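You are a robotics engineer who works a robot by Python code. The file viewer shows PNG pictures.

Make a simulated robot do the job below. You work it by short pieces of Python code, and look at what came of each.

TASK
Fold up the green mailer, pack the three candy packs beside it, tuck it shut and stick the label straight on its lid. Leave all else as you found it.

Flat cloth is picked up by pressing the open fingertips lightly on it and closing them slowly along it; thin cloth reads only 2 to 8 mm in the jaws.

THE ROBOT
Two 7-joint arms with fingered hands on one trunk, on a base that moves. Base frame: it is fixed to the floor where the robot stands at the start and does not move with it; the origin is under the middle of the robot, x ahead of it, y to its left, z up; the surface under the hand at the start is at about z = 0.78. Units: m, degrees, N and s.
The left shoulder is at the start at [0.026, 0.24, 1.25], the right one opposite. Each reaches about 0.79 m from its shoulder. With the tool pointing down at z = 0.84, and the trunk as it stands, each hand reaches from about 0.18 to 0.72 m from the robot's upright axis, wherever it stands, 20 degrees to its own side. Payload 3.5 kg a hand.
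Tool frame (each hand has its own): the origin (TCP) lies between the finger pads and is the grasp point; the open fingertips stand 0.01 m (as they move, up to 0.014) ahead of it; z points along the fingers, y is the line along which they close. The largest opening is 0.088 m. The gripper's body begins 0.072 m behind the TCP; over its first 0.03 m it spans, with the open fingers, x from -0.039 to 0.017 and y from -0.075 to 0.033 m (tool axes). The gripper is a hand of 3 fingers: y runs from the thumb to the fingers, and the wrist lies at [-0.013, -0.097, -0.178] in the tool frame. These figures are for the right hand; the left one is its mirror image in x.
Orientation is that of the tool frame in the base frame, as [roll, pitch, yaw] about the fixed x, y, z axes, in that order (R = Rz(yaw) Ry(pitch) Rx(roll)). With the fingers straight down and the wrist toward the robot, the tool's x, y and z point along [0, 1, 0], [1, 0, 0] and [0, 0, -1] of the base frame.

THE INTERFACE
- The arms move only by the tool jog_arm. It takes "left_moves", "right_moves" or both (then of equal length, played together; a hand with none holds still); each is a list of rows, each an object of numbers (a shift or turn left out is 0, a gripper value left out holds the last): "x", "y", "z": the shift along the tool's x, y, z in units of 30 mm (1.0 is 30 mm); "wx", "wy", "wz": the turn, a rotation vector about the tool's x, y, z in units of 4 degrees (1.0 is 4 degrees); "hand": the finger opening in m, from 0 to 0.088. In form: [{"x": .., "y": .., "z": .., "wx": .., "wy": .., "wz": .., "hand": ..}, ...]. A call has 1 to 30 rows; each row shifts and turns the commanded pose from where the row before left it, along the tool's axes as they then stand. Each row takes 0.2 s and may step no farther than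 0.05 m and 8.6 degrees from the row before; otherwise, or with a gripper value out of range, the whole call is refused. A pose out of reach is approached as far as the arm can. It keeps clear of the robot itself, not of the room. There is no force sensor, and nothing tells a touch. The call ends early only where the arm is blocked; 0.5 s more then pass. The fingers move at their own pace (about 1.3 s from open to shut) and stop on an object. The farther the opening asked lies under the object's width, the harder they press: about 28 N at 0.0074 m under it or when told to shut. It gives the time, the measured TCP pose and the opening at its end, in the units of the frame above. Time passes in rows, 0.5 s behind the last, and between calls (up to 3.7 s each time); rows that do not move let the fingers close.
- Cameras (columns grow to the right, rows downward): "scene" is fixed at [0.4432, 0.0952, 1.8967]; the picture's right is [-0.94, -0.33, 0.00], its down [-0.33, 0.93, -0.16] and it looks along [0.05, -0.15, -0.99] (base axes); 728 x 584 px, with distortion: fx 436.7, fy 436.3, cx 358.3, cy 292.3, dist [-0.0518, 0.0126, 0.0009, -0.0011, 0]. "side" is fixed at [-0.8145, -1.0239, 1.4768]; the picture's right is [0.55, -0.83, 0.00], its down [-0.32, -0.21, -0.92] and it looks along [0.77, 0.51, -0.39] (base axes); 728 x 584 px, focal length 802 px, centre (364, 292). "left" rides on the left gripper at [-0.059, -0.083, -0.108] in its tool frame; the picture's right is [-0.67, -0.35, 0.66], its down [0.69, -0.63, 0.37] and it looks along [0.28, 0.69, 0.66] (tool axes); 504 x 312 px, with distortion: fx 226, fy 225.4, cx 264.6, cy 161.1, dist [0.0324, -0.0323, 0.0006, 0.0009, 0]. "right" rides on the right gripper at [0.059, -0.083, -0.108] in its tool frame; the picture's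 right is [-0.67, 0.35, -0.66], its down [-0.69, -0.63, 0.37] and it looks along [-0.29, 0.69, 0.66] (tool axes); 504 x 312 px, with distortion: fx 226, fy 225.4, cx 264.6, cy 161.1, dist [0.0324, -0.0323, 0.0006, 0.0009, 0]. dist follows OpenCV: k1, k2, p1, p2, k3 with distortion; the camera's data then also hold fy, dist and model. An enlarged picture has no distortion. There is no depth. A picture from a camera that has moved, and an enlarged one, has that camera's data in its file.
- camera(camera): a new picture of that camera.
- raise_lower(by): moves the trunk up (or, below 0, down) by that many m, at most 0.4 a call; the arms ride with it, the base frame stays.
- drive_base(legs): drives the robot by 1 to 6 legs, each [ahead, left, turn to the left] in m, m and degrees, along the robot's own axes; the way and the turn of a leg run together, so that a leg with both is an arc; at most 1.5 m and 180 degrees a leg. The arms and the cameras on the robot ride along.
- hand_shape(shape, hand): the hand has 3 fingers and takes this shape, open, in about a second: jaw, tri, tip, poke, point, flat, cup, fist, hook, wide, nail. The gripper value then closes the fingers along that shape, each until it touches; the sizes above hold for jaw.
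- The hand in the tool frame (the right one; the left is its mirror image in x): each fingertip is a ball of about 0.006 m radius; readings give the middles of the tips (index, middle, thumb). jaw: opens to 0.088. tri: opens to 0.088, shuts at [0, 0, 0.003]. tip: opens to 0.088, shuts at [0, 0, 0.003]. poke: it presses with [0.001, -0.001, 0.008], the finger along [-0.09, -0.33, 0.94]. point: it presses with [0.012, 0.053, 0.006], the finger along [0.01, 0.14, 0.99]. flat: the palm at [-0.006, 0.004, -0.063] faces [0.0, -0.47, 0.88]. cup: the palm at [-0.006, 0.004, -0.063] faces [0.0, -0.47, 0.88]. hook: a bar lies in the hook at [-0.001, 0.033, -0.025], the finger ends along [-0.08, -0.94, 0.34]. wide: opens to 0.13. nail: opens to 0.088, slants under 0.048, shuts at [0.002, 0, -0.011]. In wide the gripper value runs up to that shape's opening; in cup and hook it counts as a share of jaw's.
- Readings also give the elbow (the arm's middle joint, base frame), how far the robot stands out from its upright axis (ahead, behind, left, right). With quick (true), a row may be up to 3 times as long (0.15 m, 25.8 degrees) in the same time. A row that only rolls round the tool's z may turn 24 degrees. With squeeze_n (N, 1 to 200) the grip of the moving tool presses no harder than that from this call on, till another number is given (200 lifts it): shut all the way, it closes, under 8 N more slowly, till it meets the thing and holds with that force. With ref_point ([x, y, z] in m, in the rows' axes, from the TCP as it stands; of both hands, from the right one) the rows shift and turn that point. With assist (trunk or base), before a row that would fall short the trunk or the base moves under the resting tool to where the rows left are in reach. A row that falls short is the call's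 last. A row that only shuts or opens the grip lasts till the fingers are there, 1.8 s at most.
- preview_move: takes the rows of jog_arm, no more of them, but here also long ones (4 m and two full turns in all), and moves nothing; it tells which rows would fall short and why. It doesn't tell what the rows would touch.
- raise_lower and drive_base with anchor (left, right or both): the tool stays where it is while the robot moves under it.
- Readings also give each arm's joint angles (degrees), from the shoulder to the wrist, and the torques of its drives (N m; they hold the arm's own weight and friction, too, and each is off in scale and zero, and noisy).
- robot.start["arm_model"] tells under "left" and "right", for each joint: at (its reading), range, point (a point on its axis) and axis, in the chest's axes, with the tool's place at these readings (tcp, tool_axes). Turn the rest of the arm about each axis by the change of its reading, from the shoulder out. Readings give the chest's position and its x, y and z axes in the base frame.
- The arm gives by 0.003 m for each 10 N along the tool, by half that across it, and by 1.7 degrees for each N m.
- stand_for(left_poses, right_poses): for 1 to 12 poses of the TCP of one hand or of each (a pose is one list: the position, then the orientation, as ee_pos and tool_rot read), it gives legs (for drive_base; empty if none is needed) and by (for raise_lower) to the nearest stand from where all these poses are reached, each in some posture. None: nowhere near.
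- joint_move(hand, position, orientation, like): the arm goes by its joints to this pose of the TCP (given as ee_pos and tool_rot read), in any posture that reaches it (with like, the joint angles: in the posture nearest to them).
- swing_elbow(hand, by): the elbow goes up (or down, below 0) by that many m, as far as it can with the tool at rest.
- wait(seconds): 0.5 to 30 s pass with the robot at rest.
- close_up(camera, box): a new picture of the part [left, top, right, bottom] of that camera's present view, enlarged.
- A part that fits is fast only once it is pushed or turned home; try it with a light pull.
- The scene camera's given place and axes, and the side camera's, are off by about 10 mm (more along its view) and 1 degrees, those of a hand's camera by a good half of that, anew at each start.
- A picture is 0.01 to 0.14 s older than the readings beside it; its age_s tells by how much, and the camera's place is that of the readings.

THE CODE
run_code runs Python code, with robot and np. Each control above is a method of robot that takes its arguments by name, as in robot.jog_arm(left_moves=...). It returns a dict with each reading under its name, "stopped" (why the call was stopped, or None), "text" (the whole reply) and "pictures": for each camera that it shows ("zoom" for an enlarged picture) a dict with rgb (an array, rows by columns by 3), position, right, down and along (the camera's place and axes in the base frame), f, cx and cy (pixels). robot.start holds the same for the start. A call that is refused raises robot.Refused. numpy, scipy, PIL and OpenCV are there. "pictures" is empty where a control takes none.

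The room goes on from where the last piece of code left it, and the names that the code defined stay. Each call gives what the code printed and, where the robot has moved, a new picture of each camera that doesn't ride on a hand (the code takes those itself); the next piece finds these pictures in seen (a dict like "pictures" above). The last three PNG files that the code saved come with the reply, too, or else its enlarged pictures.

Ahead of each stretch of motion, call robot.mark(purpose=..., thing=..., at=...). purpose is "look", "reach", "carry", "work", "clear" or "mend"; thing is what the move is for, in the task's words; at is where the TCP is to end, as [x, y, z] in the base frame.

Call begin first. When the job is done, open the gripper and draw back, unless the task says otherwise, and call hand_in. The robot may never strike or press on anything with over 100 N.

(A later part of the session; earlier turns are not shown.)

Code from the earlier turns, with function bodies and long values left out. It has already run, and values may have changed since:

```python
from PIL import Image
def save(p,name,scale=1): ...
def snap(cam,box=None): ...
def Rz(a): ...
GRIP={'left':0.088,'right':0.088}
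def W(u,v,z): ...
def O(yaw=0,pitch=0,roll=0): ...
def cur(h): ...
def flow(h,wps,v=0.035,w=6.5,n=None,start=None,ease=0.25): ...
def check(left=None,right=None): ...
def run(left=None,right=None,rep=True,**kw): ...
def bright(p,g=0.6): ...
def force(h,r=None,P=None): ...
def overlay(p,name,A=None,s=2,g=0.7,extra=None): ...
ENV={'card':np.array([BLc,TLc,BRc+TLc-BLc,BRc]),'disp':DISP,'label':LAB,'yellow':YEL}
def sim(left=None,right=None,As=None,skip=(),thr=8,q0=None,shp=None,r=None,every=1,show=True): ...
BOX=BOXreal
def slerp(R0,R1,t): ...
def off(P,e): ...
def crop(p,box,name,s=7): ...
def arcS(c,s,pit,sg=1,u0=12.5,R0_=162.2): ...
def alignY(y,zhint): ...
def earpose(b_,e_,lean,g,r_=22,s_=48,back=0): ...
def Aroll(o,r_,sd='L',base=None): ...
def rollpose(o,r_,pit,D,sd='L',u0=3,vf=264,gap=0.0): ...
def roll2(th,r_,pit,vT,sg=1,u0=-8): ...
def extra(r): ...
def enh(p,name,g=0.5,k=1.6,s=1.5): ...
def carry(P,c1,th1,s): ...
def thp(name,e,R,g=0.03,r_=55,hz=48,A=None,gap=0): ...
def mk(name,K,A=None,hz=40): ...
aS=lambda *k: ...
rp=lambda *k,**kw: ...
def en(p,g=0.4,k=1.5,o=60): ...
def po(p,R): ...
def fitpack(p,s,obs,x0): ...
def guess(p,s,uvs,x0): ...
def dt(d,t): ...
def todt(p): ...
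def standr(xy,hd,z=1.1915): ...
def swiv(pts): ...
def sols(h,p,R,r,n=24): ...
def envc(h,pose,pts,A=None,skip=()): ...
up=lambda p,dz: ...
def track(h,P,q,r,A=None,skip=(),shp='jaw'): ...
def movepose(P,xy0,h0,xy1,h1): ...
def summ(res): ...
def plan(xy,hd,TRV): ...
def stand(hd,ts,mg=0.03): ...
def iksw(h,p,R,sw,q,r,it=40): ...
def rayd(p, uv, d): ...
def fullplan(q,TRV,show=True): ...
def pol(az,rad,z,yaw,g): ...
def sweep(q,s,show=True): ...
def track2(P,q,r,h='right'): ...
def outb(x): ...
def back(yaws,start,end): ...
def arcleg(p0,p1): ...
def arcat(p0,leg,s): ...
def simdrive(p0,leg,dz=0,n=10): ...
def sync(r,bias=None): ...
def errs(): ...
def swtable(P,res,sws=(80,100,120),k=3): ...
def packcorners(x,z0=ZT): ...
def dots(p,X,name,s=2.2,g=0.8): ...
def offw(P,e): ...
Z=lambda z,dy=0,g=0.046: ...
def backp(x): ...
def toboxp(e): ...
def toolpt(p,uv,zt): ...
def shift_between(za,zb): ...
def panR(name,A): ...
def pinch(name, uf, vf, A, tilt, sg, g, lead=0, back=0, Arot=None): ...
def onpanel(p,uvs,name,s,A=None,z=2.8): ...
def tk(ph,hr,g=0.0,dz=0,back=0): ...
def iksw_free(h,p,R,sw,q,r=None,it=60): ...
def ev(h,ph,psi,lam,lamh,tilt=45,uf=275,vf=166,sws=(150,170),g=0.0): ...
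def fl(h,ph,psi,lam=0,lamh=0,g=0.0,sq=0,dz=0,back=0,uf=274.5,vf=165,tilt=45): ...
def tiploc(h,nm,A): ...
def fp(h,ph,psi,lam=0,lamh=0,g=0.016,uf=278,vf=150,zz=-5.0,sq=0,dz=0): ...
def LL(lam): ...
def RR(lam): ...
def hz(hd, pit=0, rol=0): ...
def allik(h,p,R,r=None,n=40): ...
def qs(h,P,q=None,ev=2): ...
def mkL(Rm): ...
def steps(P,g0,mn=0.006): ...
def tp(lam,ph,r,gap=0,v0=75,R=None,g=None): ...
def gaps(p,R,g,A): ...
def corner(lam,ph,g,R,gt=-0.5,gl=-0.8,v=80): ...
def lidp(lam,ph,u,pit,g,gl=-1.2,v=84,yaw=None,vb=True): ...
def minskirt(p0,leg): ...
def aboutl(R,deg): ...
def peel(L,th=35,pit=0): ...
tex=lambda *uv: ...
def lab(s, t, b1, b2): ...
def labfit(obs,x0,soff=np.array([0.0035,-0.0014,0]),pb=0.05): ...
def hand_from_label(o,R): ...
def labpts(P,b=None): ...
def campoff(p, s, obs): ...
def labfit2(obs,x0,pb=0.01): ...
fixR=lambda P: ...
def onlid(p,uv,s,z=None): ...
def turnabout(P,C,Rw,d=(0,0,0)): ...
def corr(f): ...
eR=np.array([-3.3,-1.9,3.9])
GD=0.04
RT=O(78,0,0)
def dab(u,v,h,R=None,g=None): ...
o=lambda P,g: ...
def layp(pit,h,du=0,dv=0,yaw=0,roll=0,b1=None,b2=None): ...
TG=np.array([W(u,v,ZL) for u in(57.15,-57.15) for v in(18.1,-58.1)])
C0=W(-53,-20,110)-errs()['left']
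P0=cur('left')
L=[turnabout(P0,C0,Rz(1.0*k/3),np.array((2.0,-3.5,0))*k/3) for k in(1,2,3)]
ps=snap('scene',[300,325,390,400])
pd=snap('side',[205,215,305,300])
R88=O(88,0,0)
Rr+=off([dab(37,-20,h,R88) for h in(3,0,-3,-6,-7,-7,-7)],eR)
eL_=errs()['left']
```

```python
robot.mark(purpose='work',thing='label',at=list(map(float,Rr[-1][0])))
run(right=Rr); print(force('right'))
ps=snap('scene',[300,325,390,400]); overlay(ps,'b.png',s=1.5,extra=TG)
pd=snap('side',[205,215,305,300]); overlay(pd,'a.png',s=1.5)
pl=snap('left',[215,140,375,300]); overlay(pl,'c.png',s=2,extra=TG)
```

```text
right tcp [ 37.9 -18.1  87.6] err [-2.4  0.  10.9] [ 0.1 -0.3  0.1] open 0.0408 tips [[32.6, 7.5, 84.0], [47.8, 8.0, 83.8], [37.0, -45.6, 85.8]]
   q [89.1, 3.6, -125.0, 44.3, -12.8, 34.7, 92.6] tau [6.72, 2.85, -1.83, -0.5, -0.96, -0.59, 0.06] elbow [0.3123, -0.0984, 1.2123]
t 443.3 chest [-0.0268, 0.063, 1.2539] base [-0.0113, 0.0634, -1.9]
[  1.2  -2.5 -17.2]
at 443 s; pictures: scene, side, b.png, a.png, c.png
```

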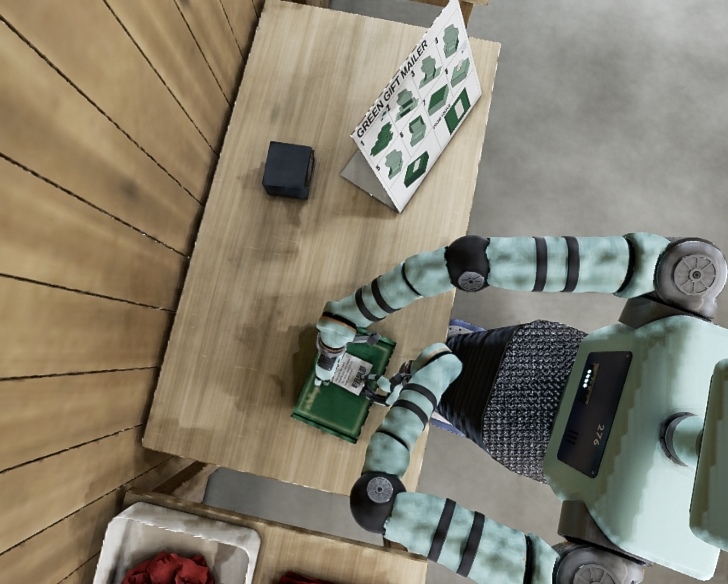

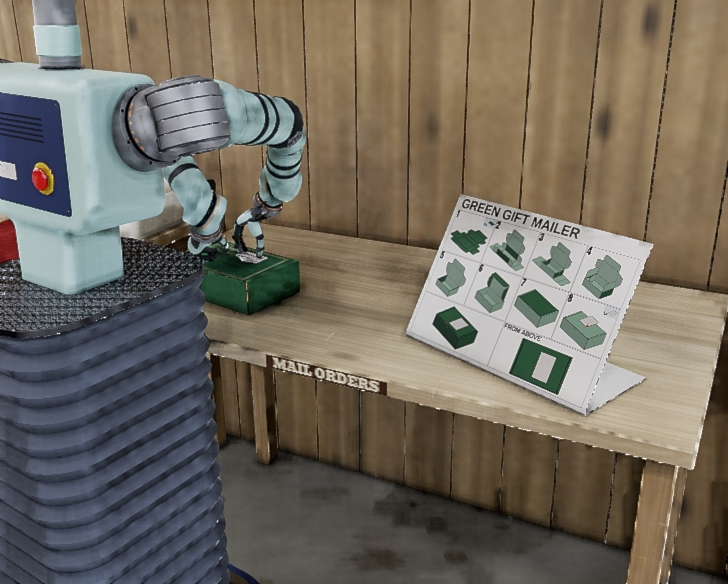

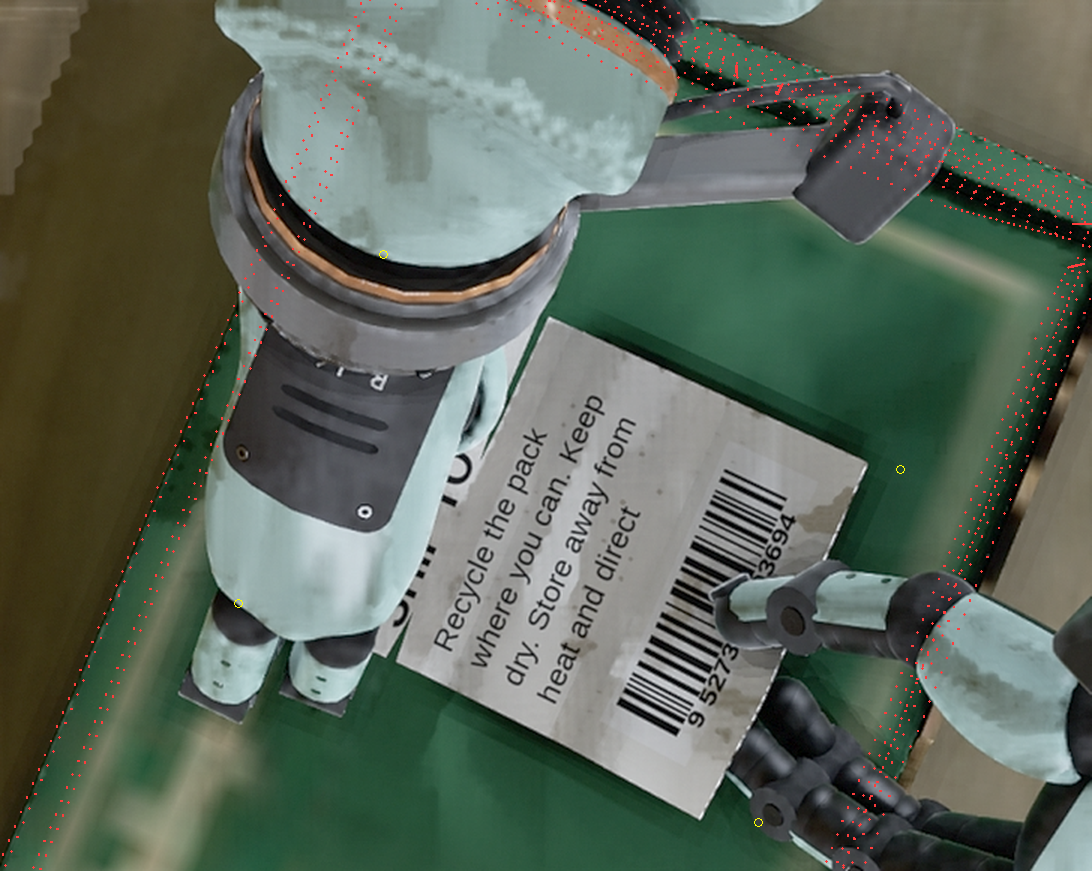

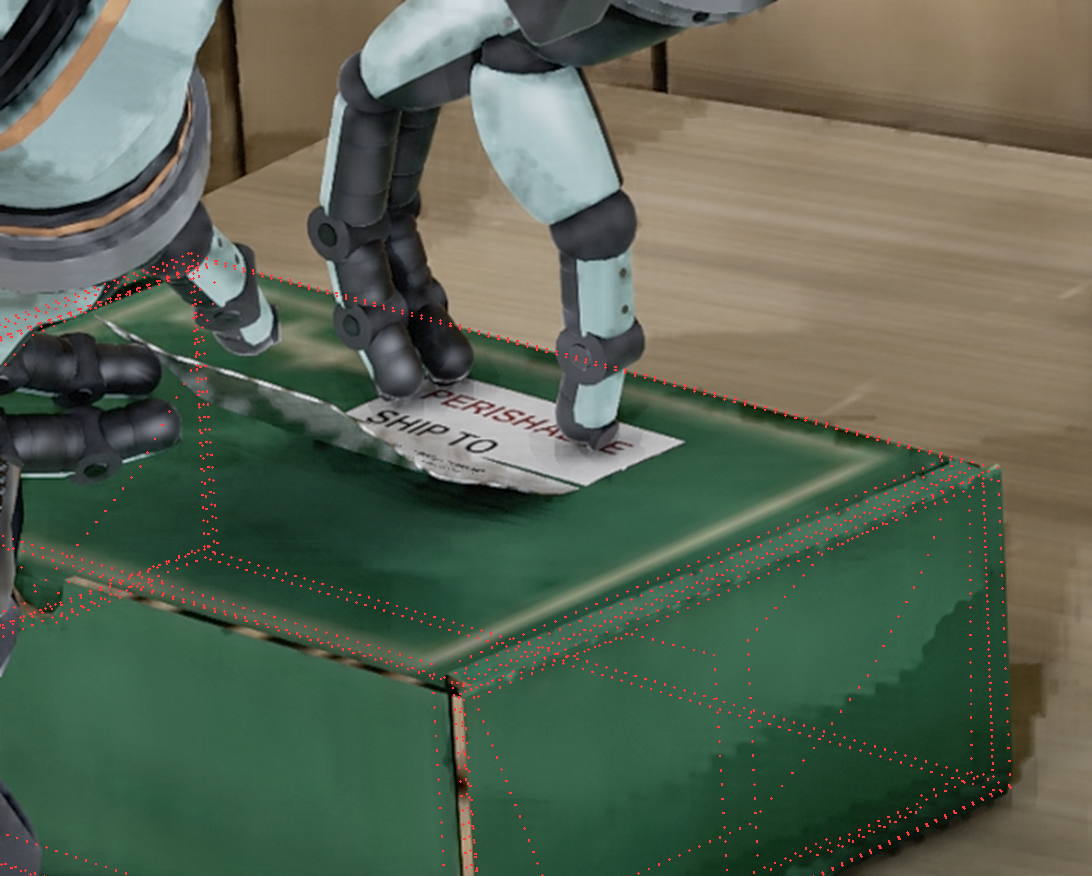

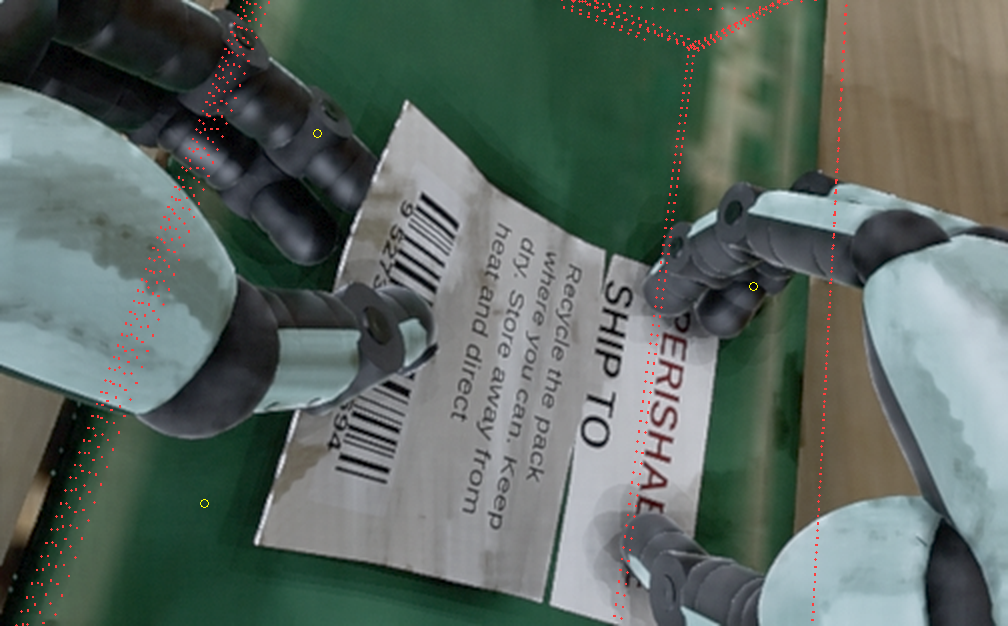

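```python
p1=snap('left',[330,190,400,300]) if False else snap('left',[290,170,345,245]); save(bright(p1,0.7),'a.png') if False else Image.fromarray(bright(p1,0.7)['rgb']).save('a.png')
p2=snap('right'); Image.fromarray(bright(p2,0.7)['rgb']).resize((1008,624),Image.LANCZOS).save('b.png')
p3=snap('side',[208,240,272,270]); Image.fromarray(bright(p3,0.7)['rgb']).resize((1456,int(1456*p3['rgb'].shape[0]/p3['rgb'].shape[1])),Image.LANCZOS).save('c.png')
```

```text
at 443 s; pictures: a.png, b.png, c.png
```

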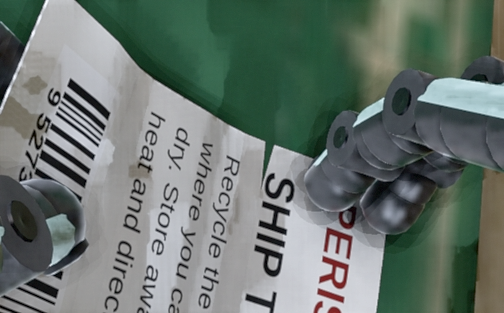

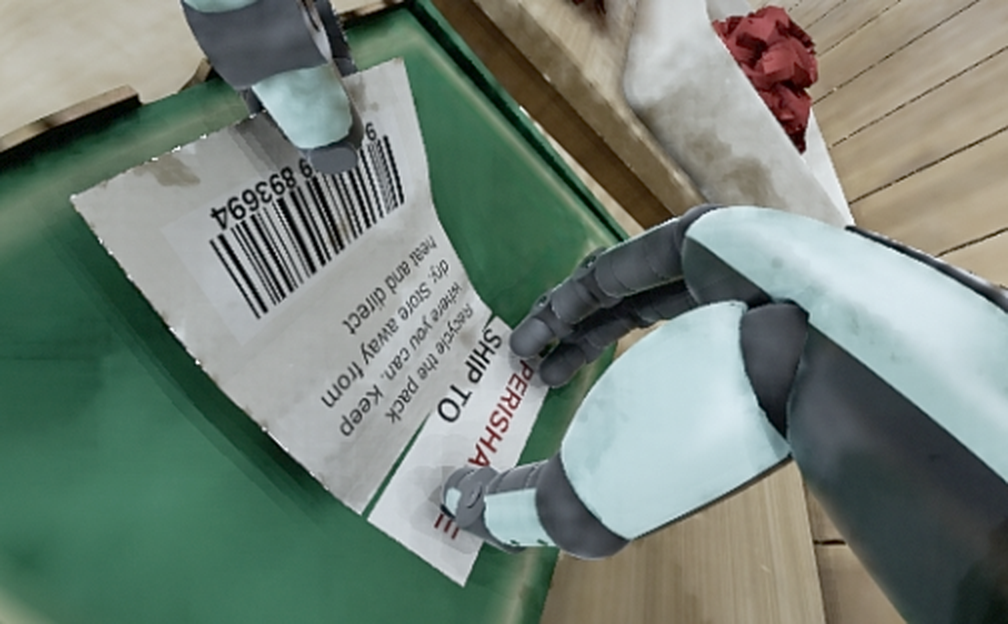

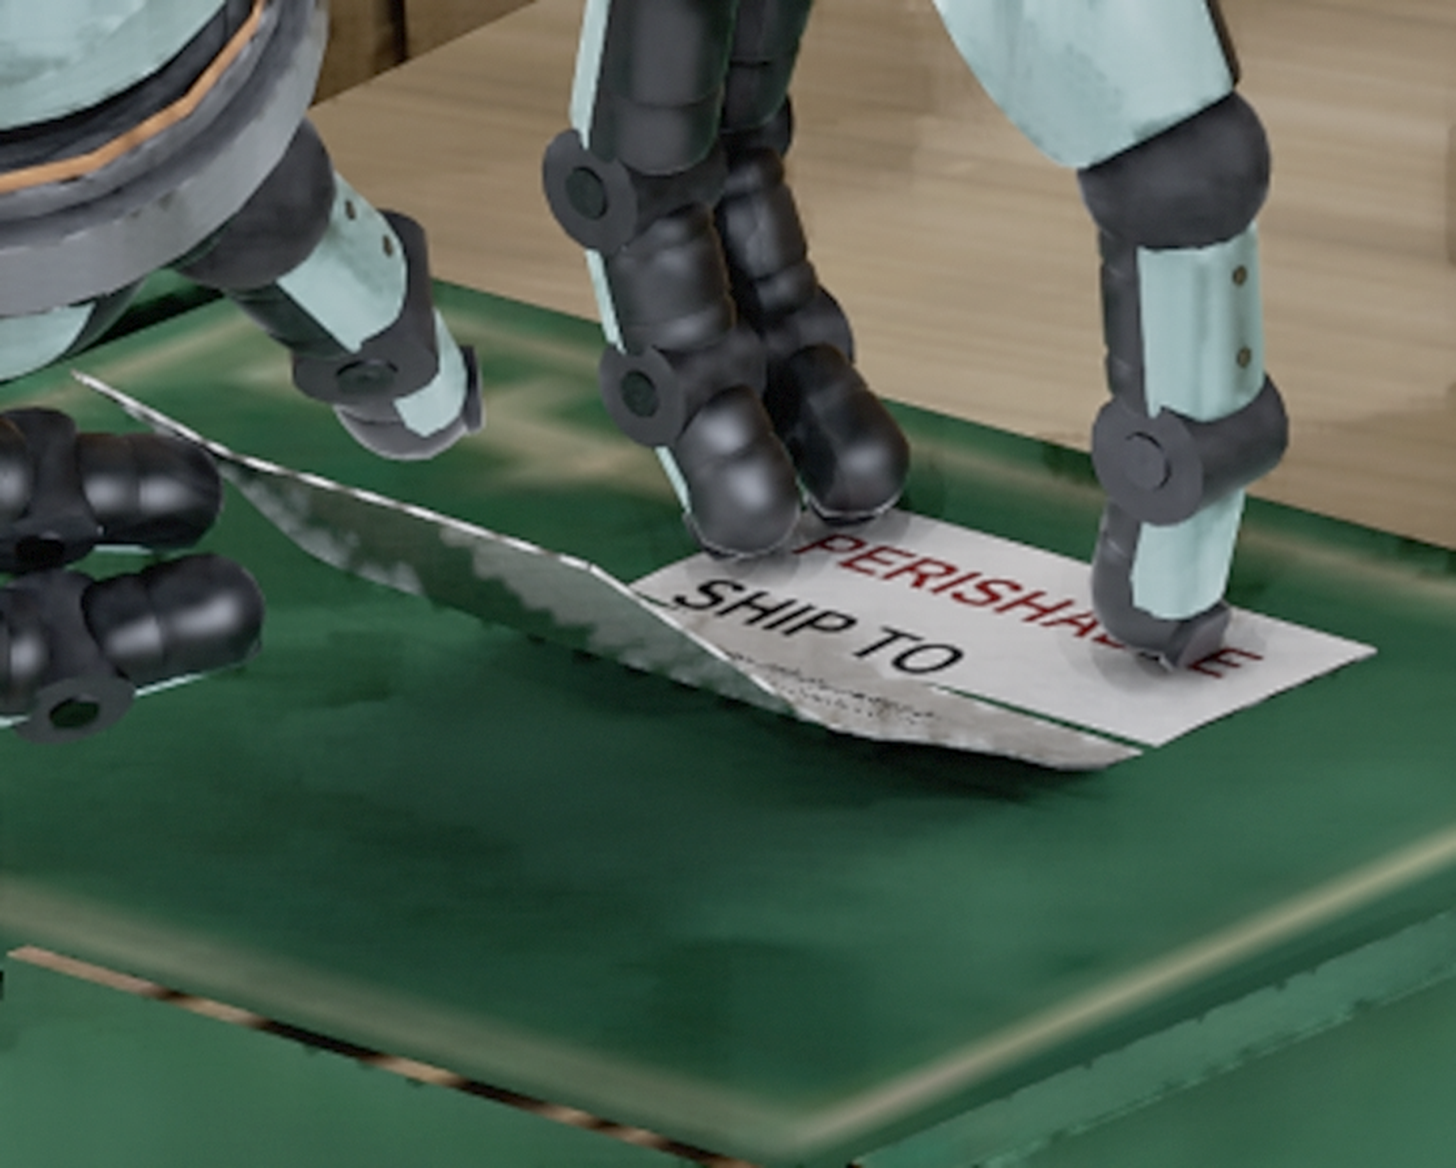

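```python
for uv in[(465,586),(368,519),(495,314),(548,392)]: print(np.round(onlid(p2,uv,2),1))
for uv in[(1378,650),(1157,745),(905,511)]: print('side',np.round(onlid(p3,uv,1456/p3['rgb'].shape[1]),1))
P0=cur('left'); C0=W(-53,-20,110)
L=[turnabout(P0,C0,np.eye(3),d) for d in[(-1.5,0,-2),(-4,0,-3.5),(-8,0,-4.5)]]
print(check(left=L))
robot.mark(purpose='clear',thing='label',at=list(map(float,L[-1][0])))
run(left=L); print(force('left'),force('right'))
ps=snap('scene',[300,325,390,400]); overlay(ps,'b.png',s=1.5,extra=TG)
pd=snap('side',[205,215,305,300]); overlay(pd,'a.png',s=1.5)
pl=snap('left',[215,140,375,300]); overlay(pl,'c.png',s=2,extra=TG)
```

```text
[ 49.8 -59.1  78.8]
[ 19.2 -58.6  78.8]
[20.6 15.5 78.8]
[51.9  5.6 78.8]
side [ 51.2 -63.   78.8]
side [ 18.2 -64.3  78.8]
side [53.6  4.7 78.8]
True
left tcp [-57.6 -13.8 111.1] err [-4.7 -7.  -2.8] [-0.1 -0.  -0. ] open 0.0149 tips [[-58.3, 0.8, 105.3], [-63.7, -9.0, 96.0], [-48.2, -24.7, 117.5]]
   q [79.0, 20.8, -109.7, 104.4, 91.3, -121.0, -58.1] tau [12.34, 2.81, 4.01, 0.7, -0.16, -0.3, -0.07] elbow [0.3327, 0.2975, 1.1917]
t 445.0 chest [-0.0257, 0.063, 1.2549] base [-0.0113, 0.0633, -1.9]
[ 1.5 -0.1 -1.3] [  1.9  -1.3 -19.8]
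at 445 s; pictures: scene, side, b.png, a.png, c.png
```

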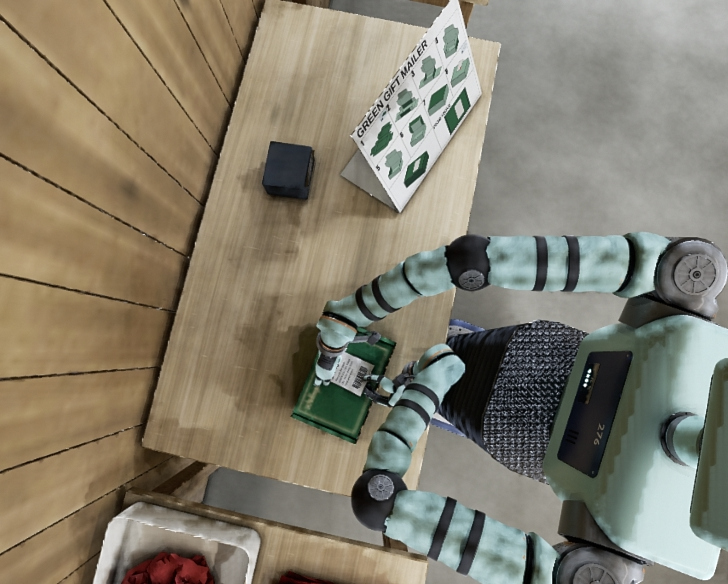

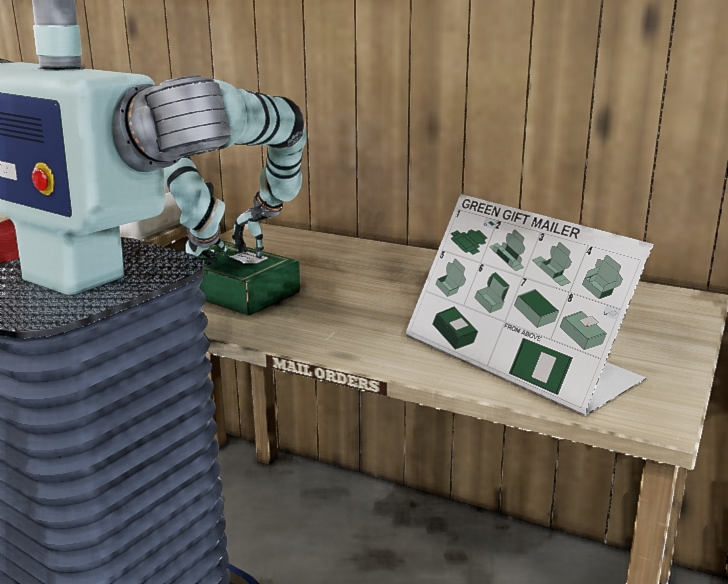

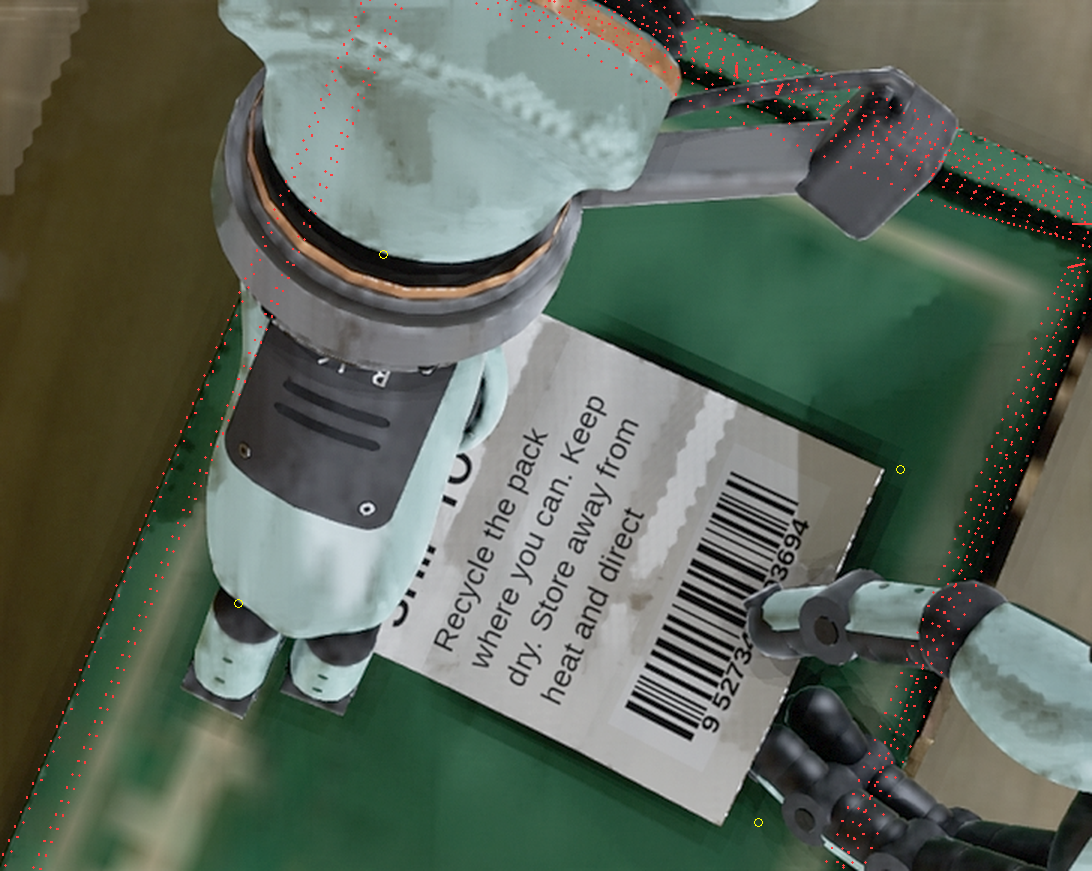

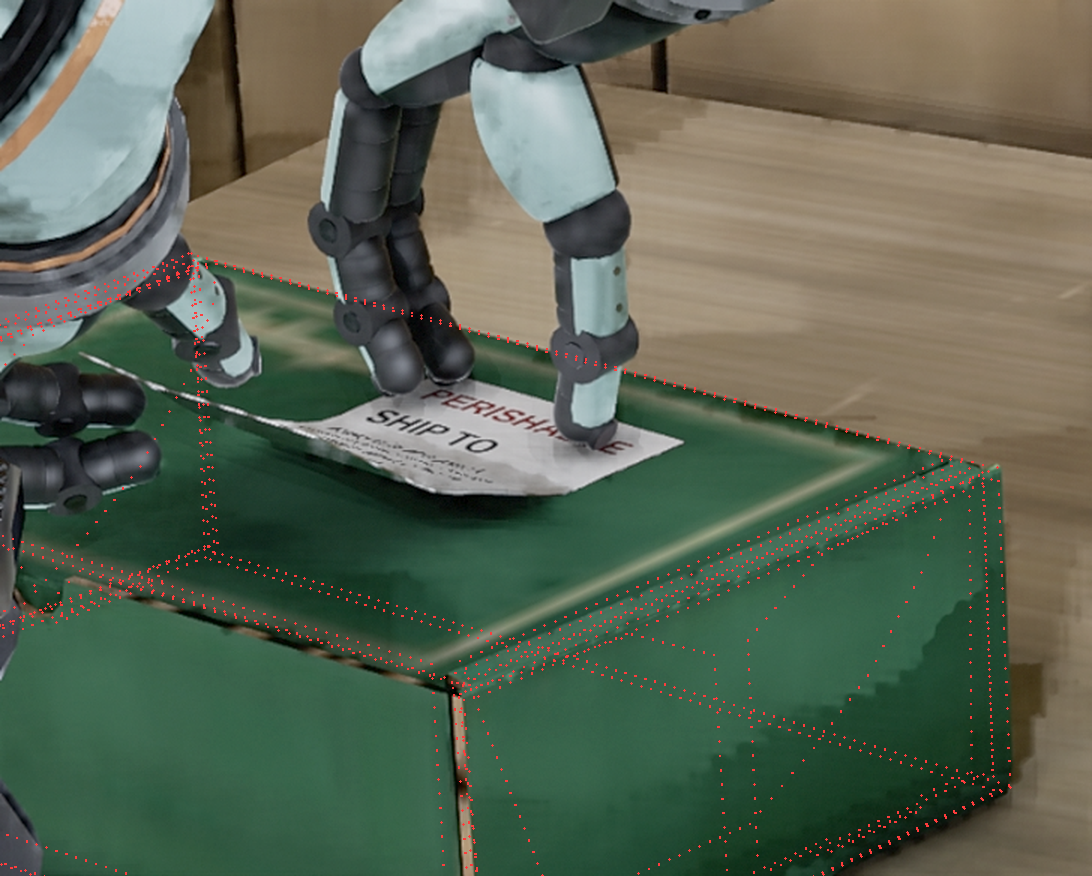

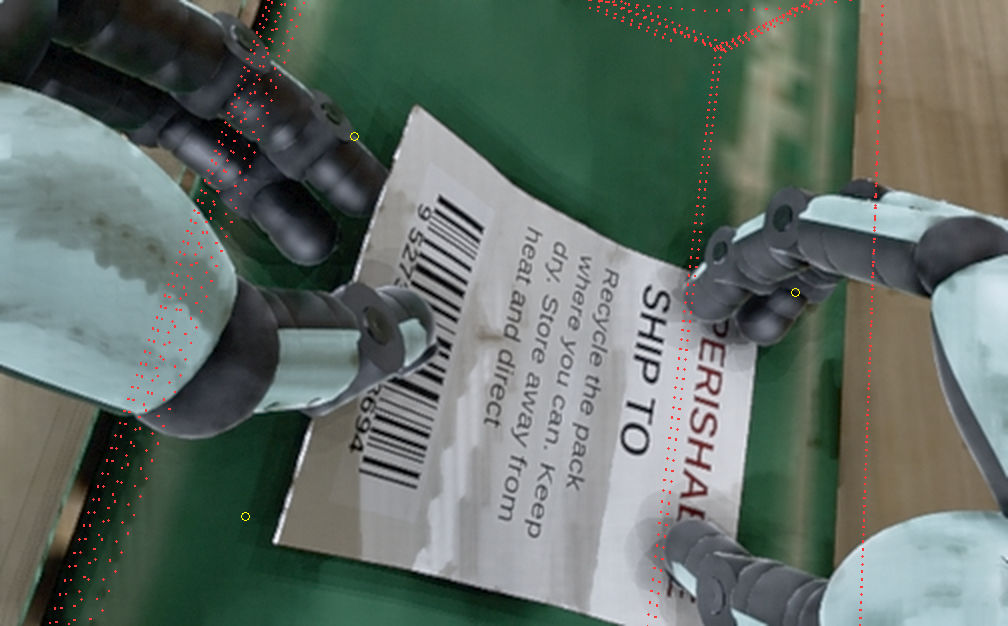

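```python
P0=cur('left')
L=[turnabout(P0,C0,np.eye(3),d) for d in[(-2,0.5,0),(-5,1.5,0),(-9,3,0)]]
print(check(left=L))
sim(left=[(x[0]+errs()['left'],x[1],x[2]) for x in L],right=[(cur('right')[0]+errs()['right'],)+cur('right')[1:]],thr=20)
robot.mark(purpose='clear',thing='label',at=list(map(float,L[-1][0])))
run(left=L); print(force('left'),force('right'))
ps=snap('scene',[300,325,390,400]); overlay(ps,'b.png',s=1.5,extra=TG)
pd=snap('side',[205,215,305,300]); overlay(pd,'a.png',s=1.5)
pl=snap('left',[215,140,375,300]); overlay(pl,'c.png',s=2,extra=TG)
```

```text
True
0  L mtip/lid:10 middle/tuck:12 middle/front:14 R mtip/lid:-0
1  L mtip/lid:10 mtip/tuck:12 middle/front:13 R mtip/lid:-0
2  L mtip/lid:10 mtip/tuck:10 mtip/front:12 R mtip/lid:-0
{'left': [79.0, 21.0, -111.0, 106.0, 92.0, -122.0, -56.0], 'right': [89.0, 3.0, -125.0, 43.0, -13.0, 36.0, 93.0]}
left tcp [-65.5  -9.7 111.8] err [-3.6 -6.  -2.1] [-0.1 -0.  -0.1] open 0.0149 tips [[-66.1, 4.8, 106.0], [-71.5, -5.0, 96.7], [-56.1, -20.7, 118.2]]
   q [79.4, 21.0, -110.6, 106.3, 91.9, -121.6, -55.9] tau [12.38, 2.21, 4.2, 0.73, -0.01, -0.34, -0.05] elbow [0.334, 0.3021, 1.1911]
t 446.1 chest [-0.0252, 0.0634, 1.2548] base [-0.0112, 0.0633, -1.9]
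[ 0.1 -0.3  0.3] [  1.8  -2.1 -17.8]
at 446 s; pictures: scene, side, b.png, a.png, c.png
```

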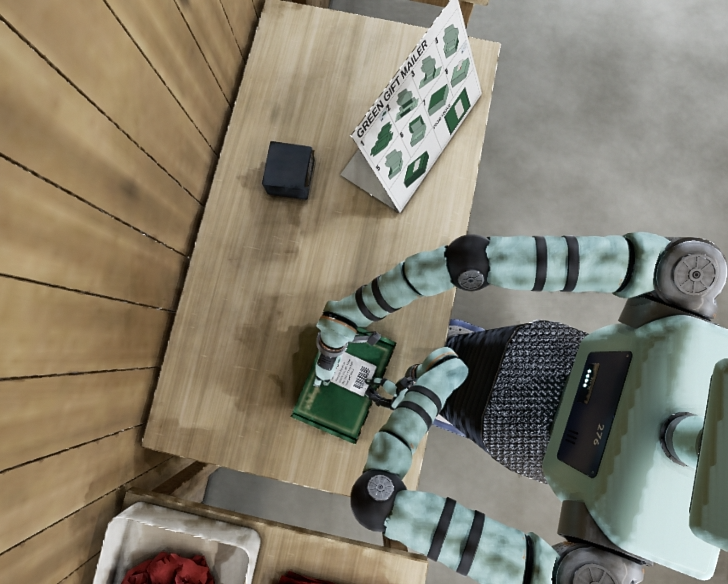

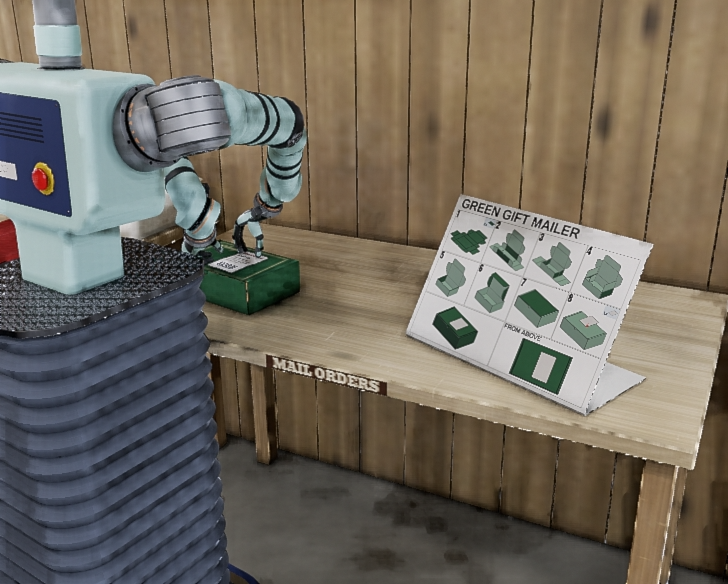

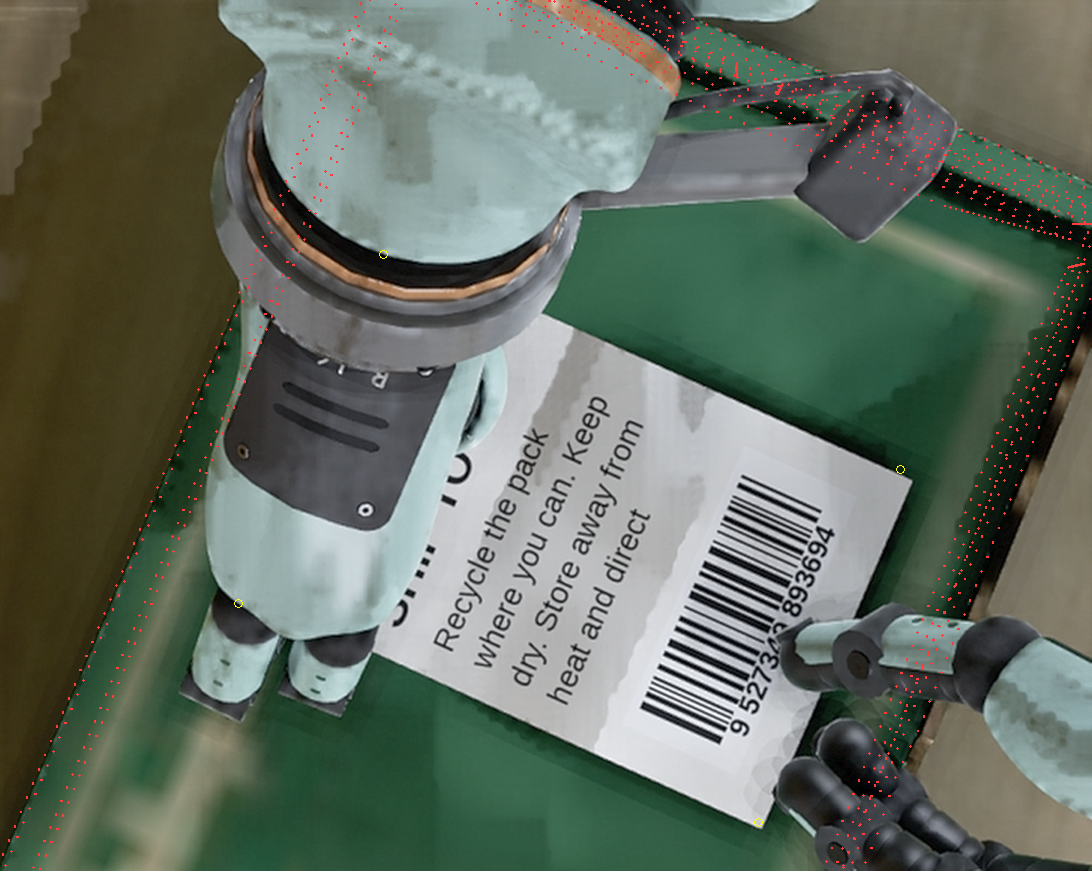

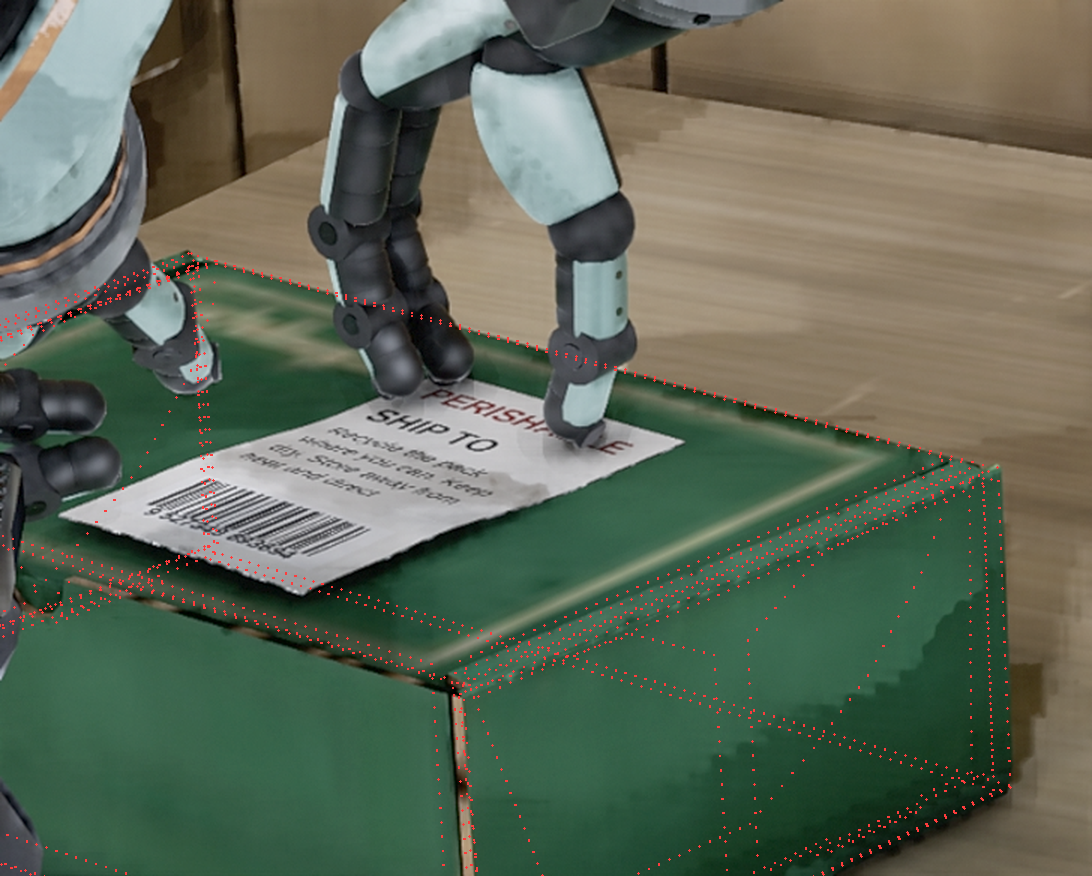

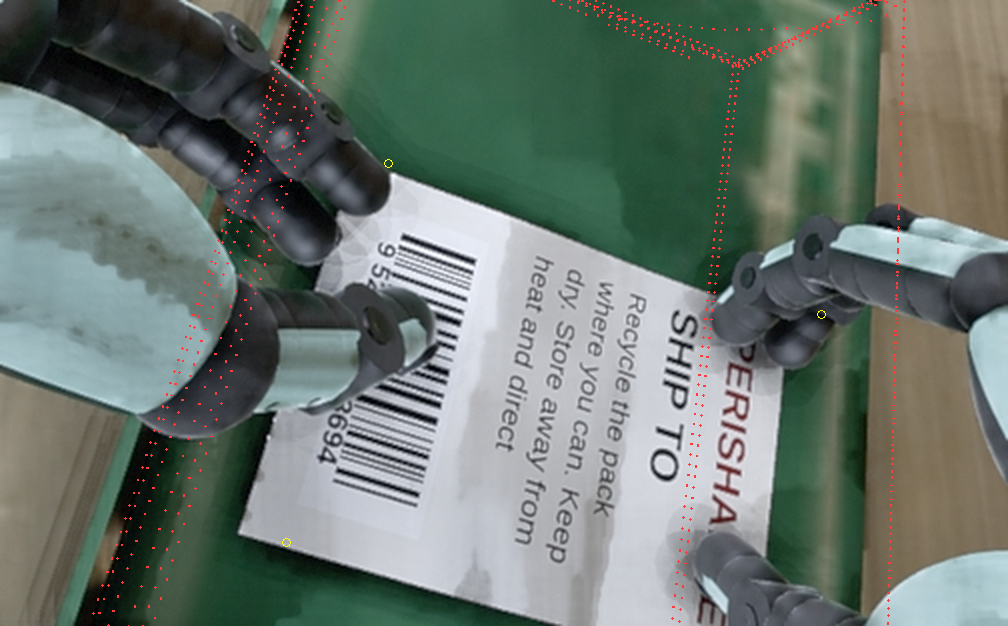

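```python
P0=cur('left'); print(np.round(P0[1],2), ENV.keys())
def shl(d,Rw=np.eye(3),g=None): 
    P=turnabout(P0,P0[0],Rw,d); return (P[0],P[1],P[2] if g is None else g)
L=flow('left',[shl((0,20,25),g=0.016),shl((5,90,70),Rz(-3),g=0.04),shl((5,190,100),Rz(-5),g=0.06)],v=0.04)
L=steps(L,GRIP['left'])
print(len(L),check(left=L)); res=qs('left',L)
def hop(u0,u1,R0,R1,g0,g1,h1,v0=-20,v1=-20,hold=2):
    Rm=slerp(R0,R1,0.5)
    return [dab(u0,v0,2,R0,g0),dab(u0+(u1-u0)*0.15,v0,9,slerp(R0,R1,.15),g0),dab(u0+(u1-u0)*0.6,(v0+v1)/2,12,slerp(R0,R1,.6),g1),dab(u1-(u1-u0)*0.05,v1,7,R1,g1),dab(u1,v1,1,R1,g1),dab(u1,v1,h1*0.6,R1,g1)]+[dab(u1,v1,h1,R1,g1)]*hold
eR=(-2.6,0,3.8)
R1=hop(37,-3,R88,R88,.04,.04,-6.5,-20,-21,3)
print(check(right=off(R1,eR)))
sim(left=[(x[0]+errs()['left'],x[1],x[2]) for x in L],right=R1,thr=30,skip=[('r','*','lid'),('r','*','back')])
```

```text
[[-0.37 -0.35  0.86]
 [-0.64  0.77  0.04]
 [-0.67 -0.54 -0.51]] dict_keys(['card', 'disp', 'label', 'disp0', 'disp1', 'disp2', 'disp3', 'bar'])
7 True
0 [-62  11 134] [  82   26 -111  112   92 -122  -56] e0 sw-70
2 [-58  64 173] [  85   39 -111  123   88 -120  -61] e0 sw-67
4 [-56 133 201] [  85   57 -112  132   78 -115  -73] e0 sw-64
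6 [-57 186 214] [  83   70 -112  135   68 -107  -85] e0 sw-61
True
{'left': [84.0, 68.0, -113.0, 135.0, 69.0, -108.0, -83.0], 'right': [92.0, 7.0, -125.0, 60.0, -10.0, 22.0, 97.0]}
at 446 s; pictures: scene, side
```

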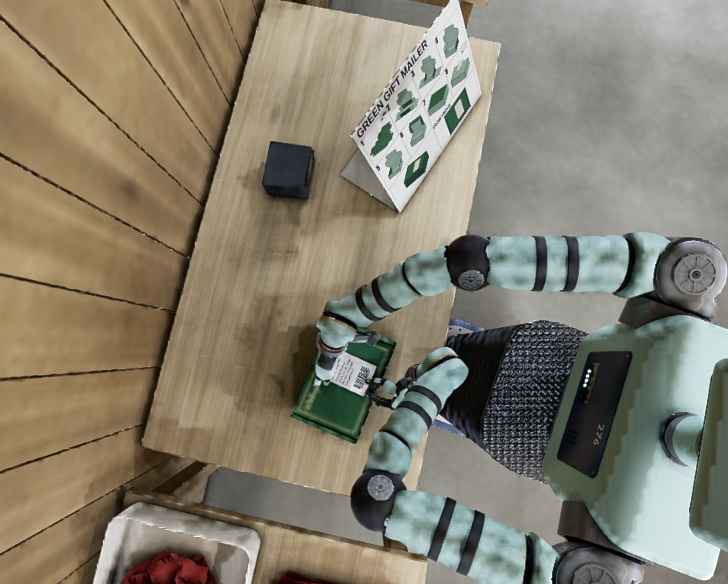

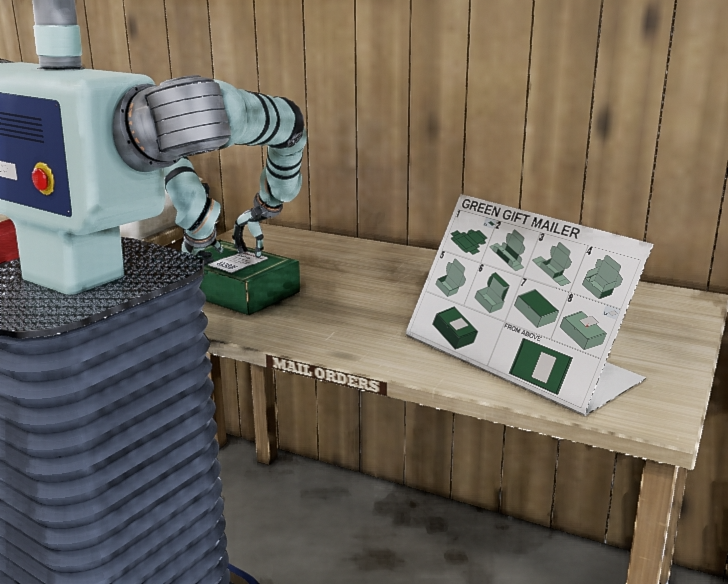

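```python
L=flow('left',[shl((0,20,25),g=0.016),shl((10,95,65),Rz(-3),g=0.04),shl((35,200,85),Rz(-6),g=0.06)],v=0.04)
L=steps(L,GRIP['left'])
Rr=off(R1,eR)
print(len(L),len(Rr),check(left=L,right=Rr))
sim(left=[(x[0]+errs()['left'],x[1],x[2]) for x in L],right=R1,thr=25,skip=[('r','*','lid'),('r','*','back')])
robot.mark(purpose='work',thing='label',at=list(map(float,Rr[-1][0])))
run(left=L,right=Rr); print(force('right'))
ps=snap('scene',[300,325,390,400]); overlay(ps,'b.png',s=1.5,extra=TG)
pd=snap('side',[205,215,305,300]); overlay(pd,'a.png',s=1.5)
p2=snap('right'); Image.fromarray(bright(p2,0.7)['rgb']).resize((1008,624),Image.LANCZOS).save('c.png')
```

```text
7 9 True
{'left': [82.0, 68.0, -111.0, 128.0, 64.0, -101.0, -91.0], 'right': [92.0, 7.0, -125.0, 60.0, -10.0, 22.0, 97.0]}
left tcp [-30.9 191.2 195.6] err [-4.  -5.1 -3.3] [0.  0.2 0.3] open 0.0622 tips [[-37.1, 222.1, 177.4], [-43.9, 213.4, 168.4], [-16.9, 161.6, 213.2]]
   q [82.4, 67.5, -112.0, 128.7, 65.3, -101.7, -90.1] tau [11.38, 3.16, 3.89, 0.97, -0.16, -0.44, -0.01] elbow [0.2622, 0.5074, 1.2862]
right tcp [ -2.1 -20.1  87.1] err [-1.7  0.9  9.8] [ 0.2 -0.3 -0.1] open 0.0402 tips [[-7.4, 5.6, 83.6], [7.8, 4.8, 84.1], [-2.9, -46.2, 83.9]]
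   q [93.1, 8.6, -124.8, 62.6, -9.9, 20.6, 97.8] tau [8.21, 1.89, 0.28, -0.15, -0.33, 0.03, 0.08] elbow [0.3223, -0.1193, 1.2392]
t 449.0 chest [-0.0254, 0.0635, 1.2554] base [-0.0112, 0.0633, -1.9]
[ -1.1  -1.2 -12.6]
at 449 s; pictures: scene, side, b.png, a.png, c.png
```

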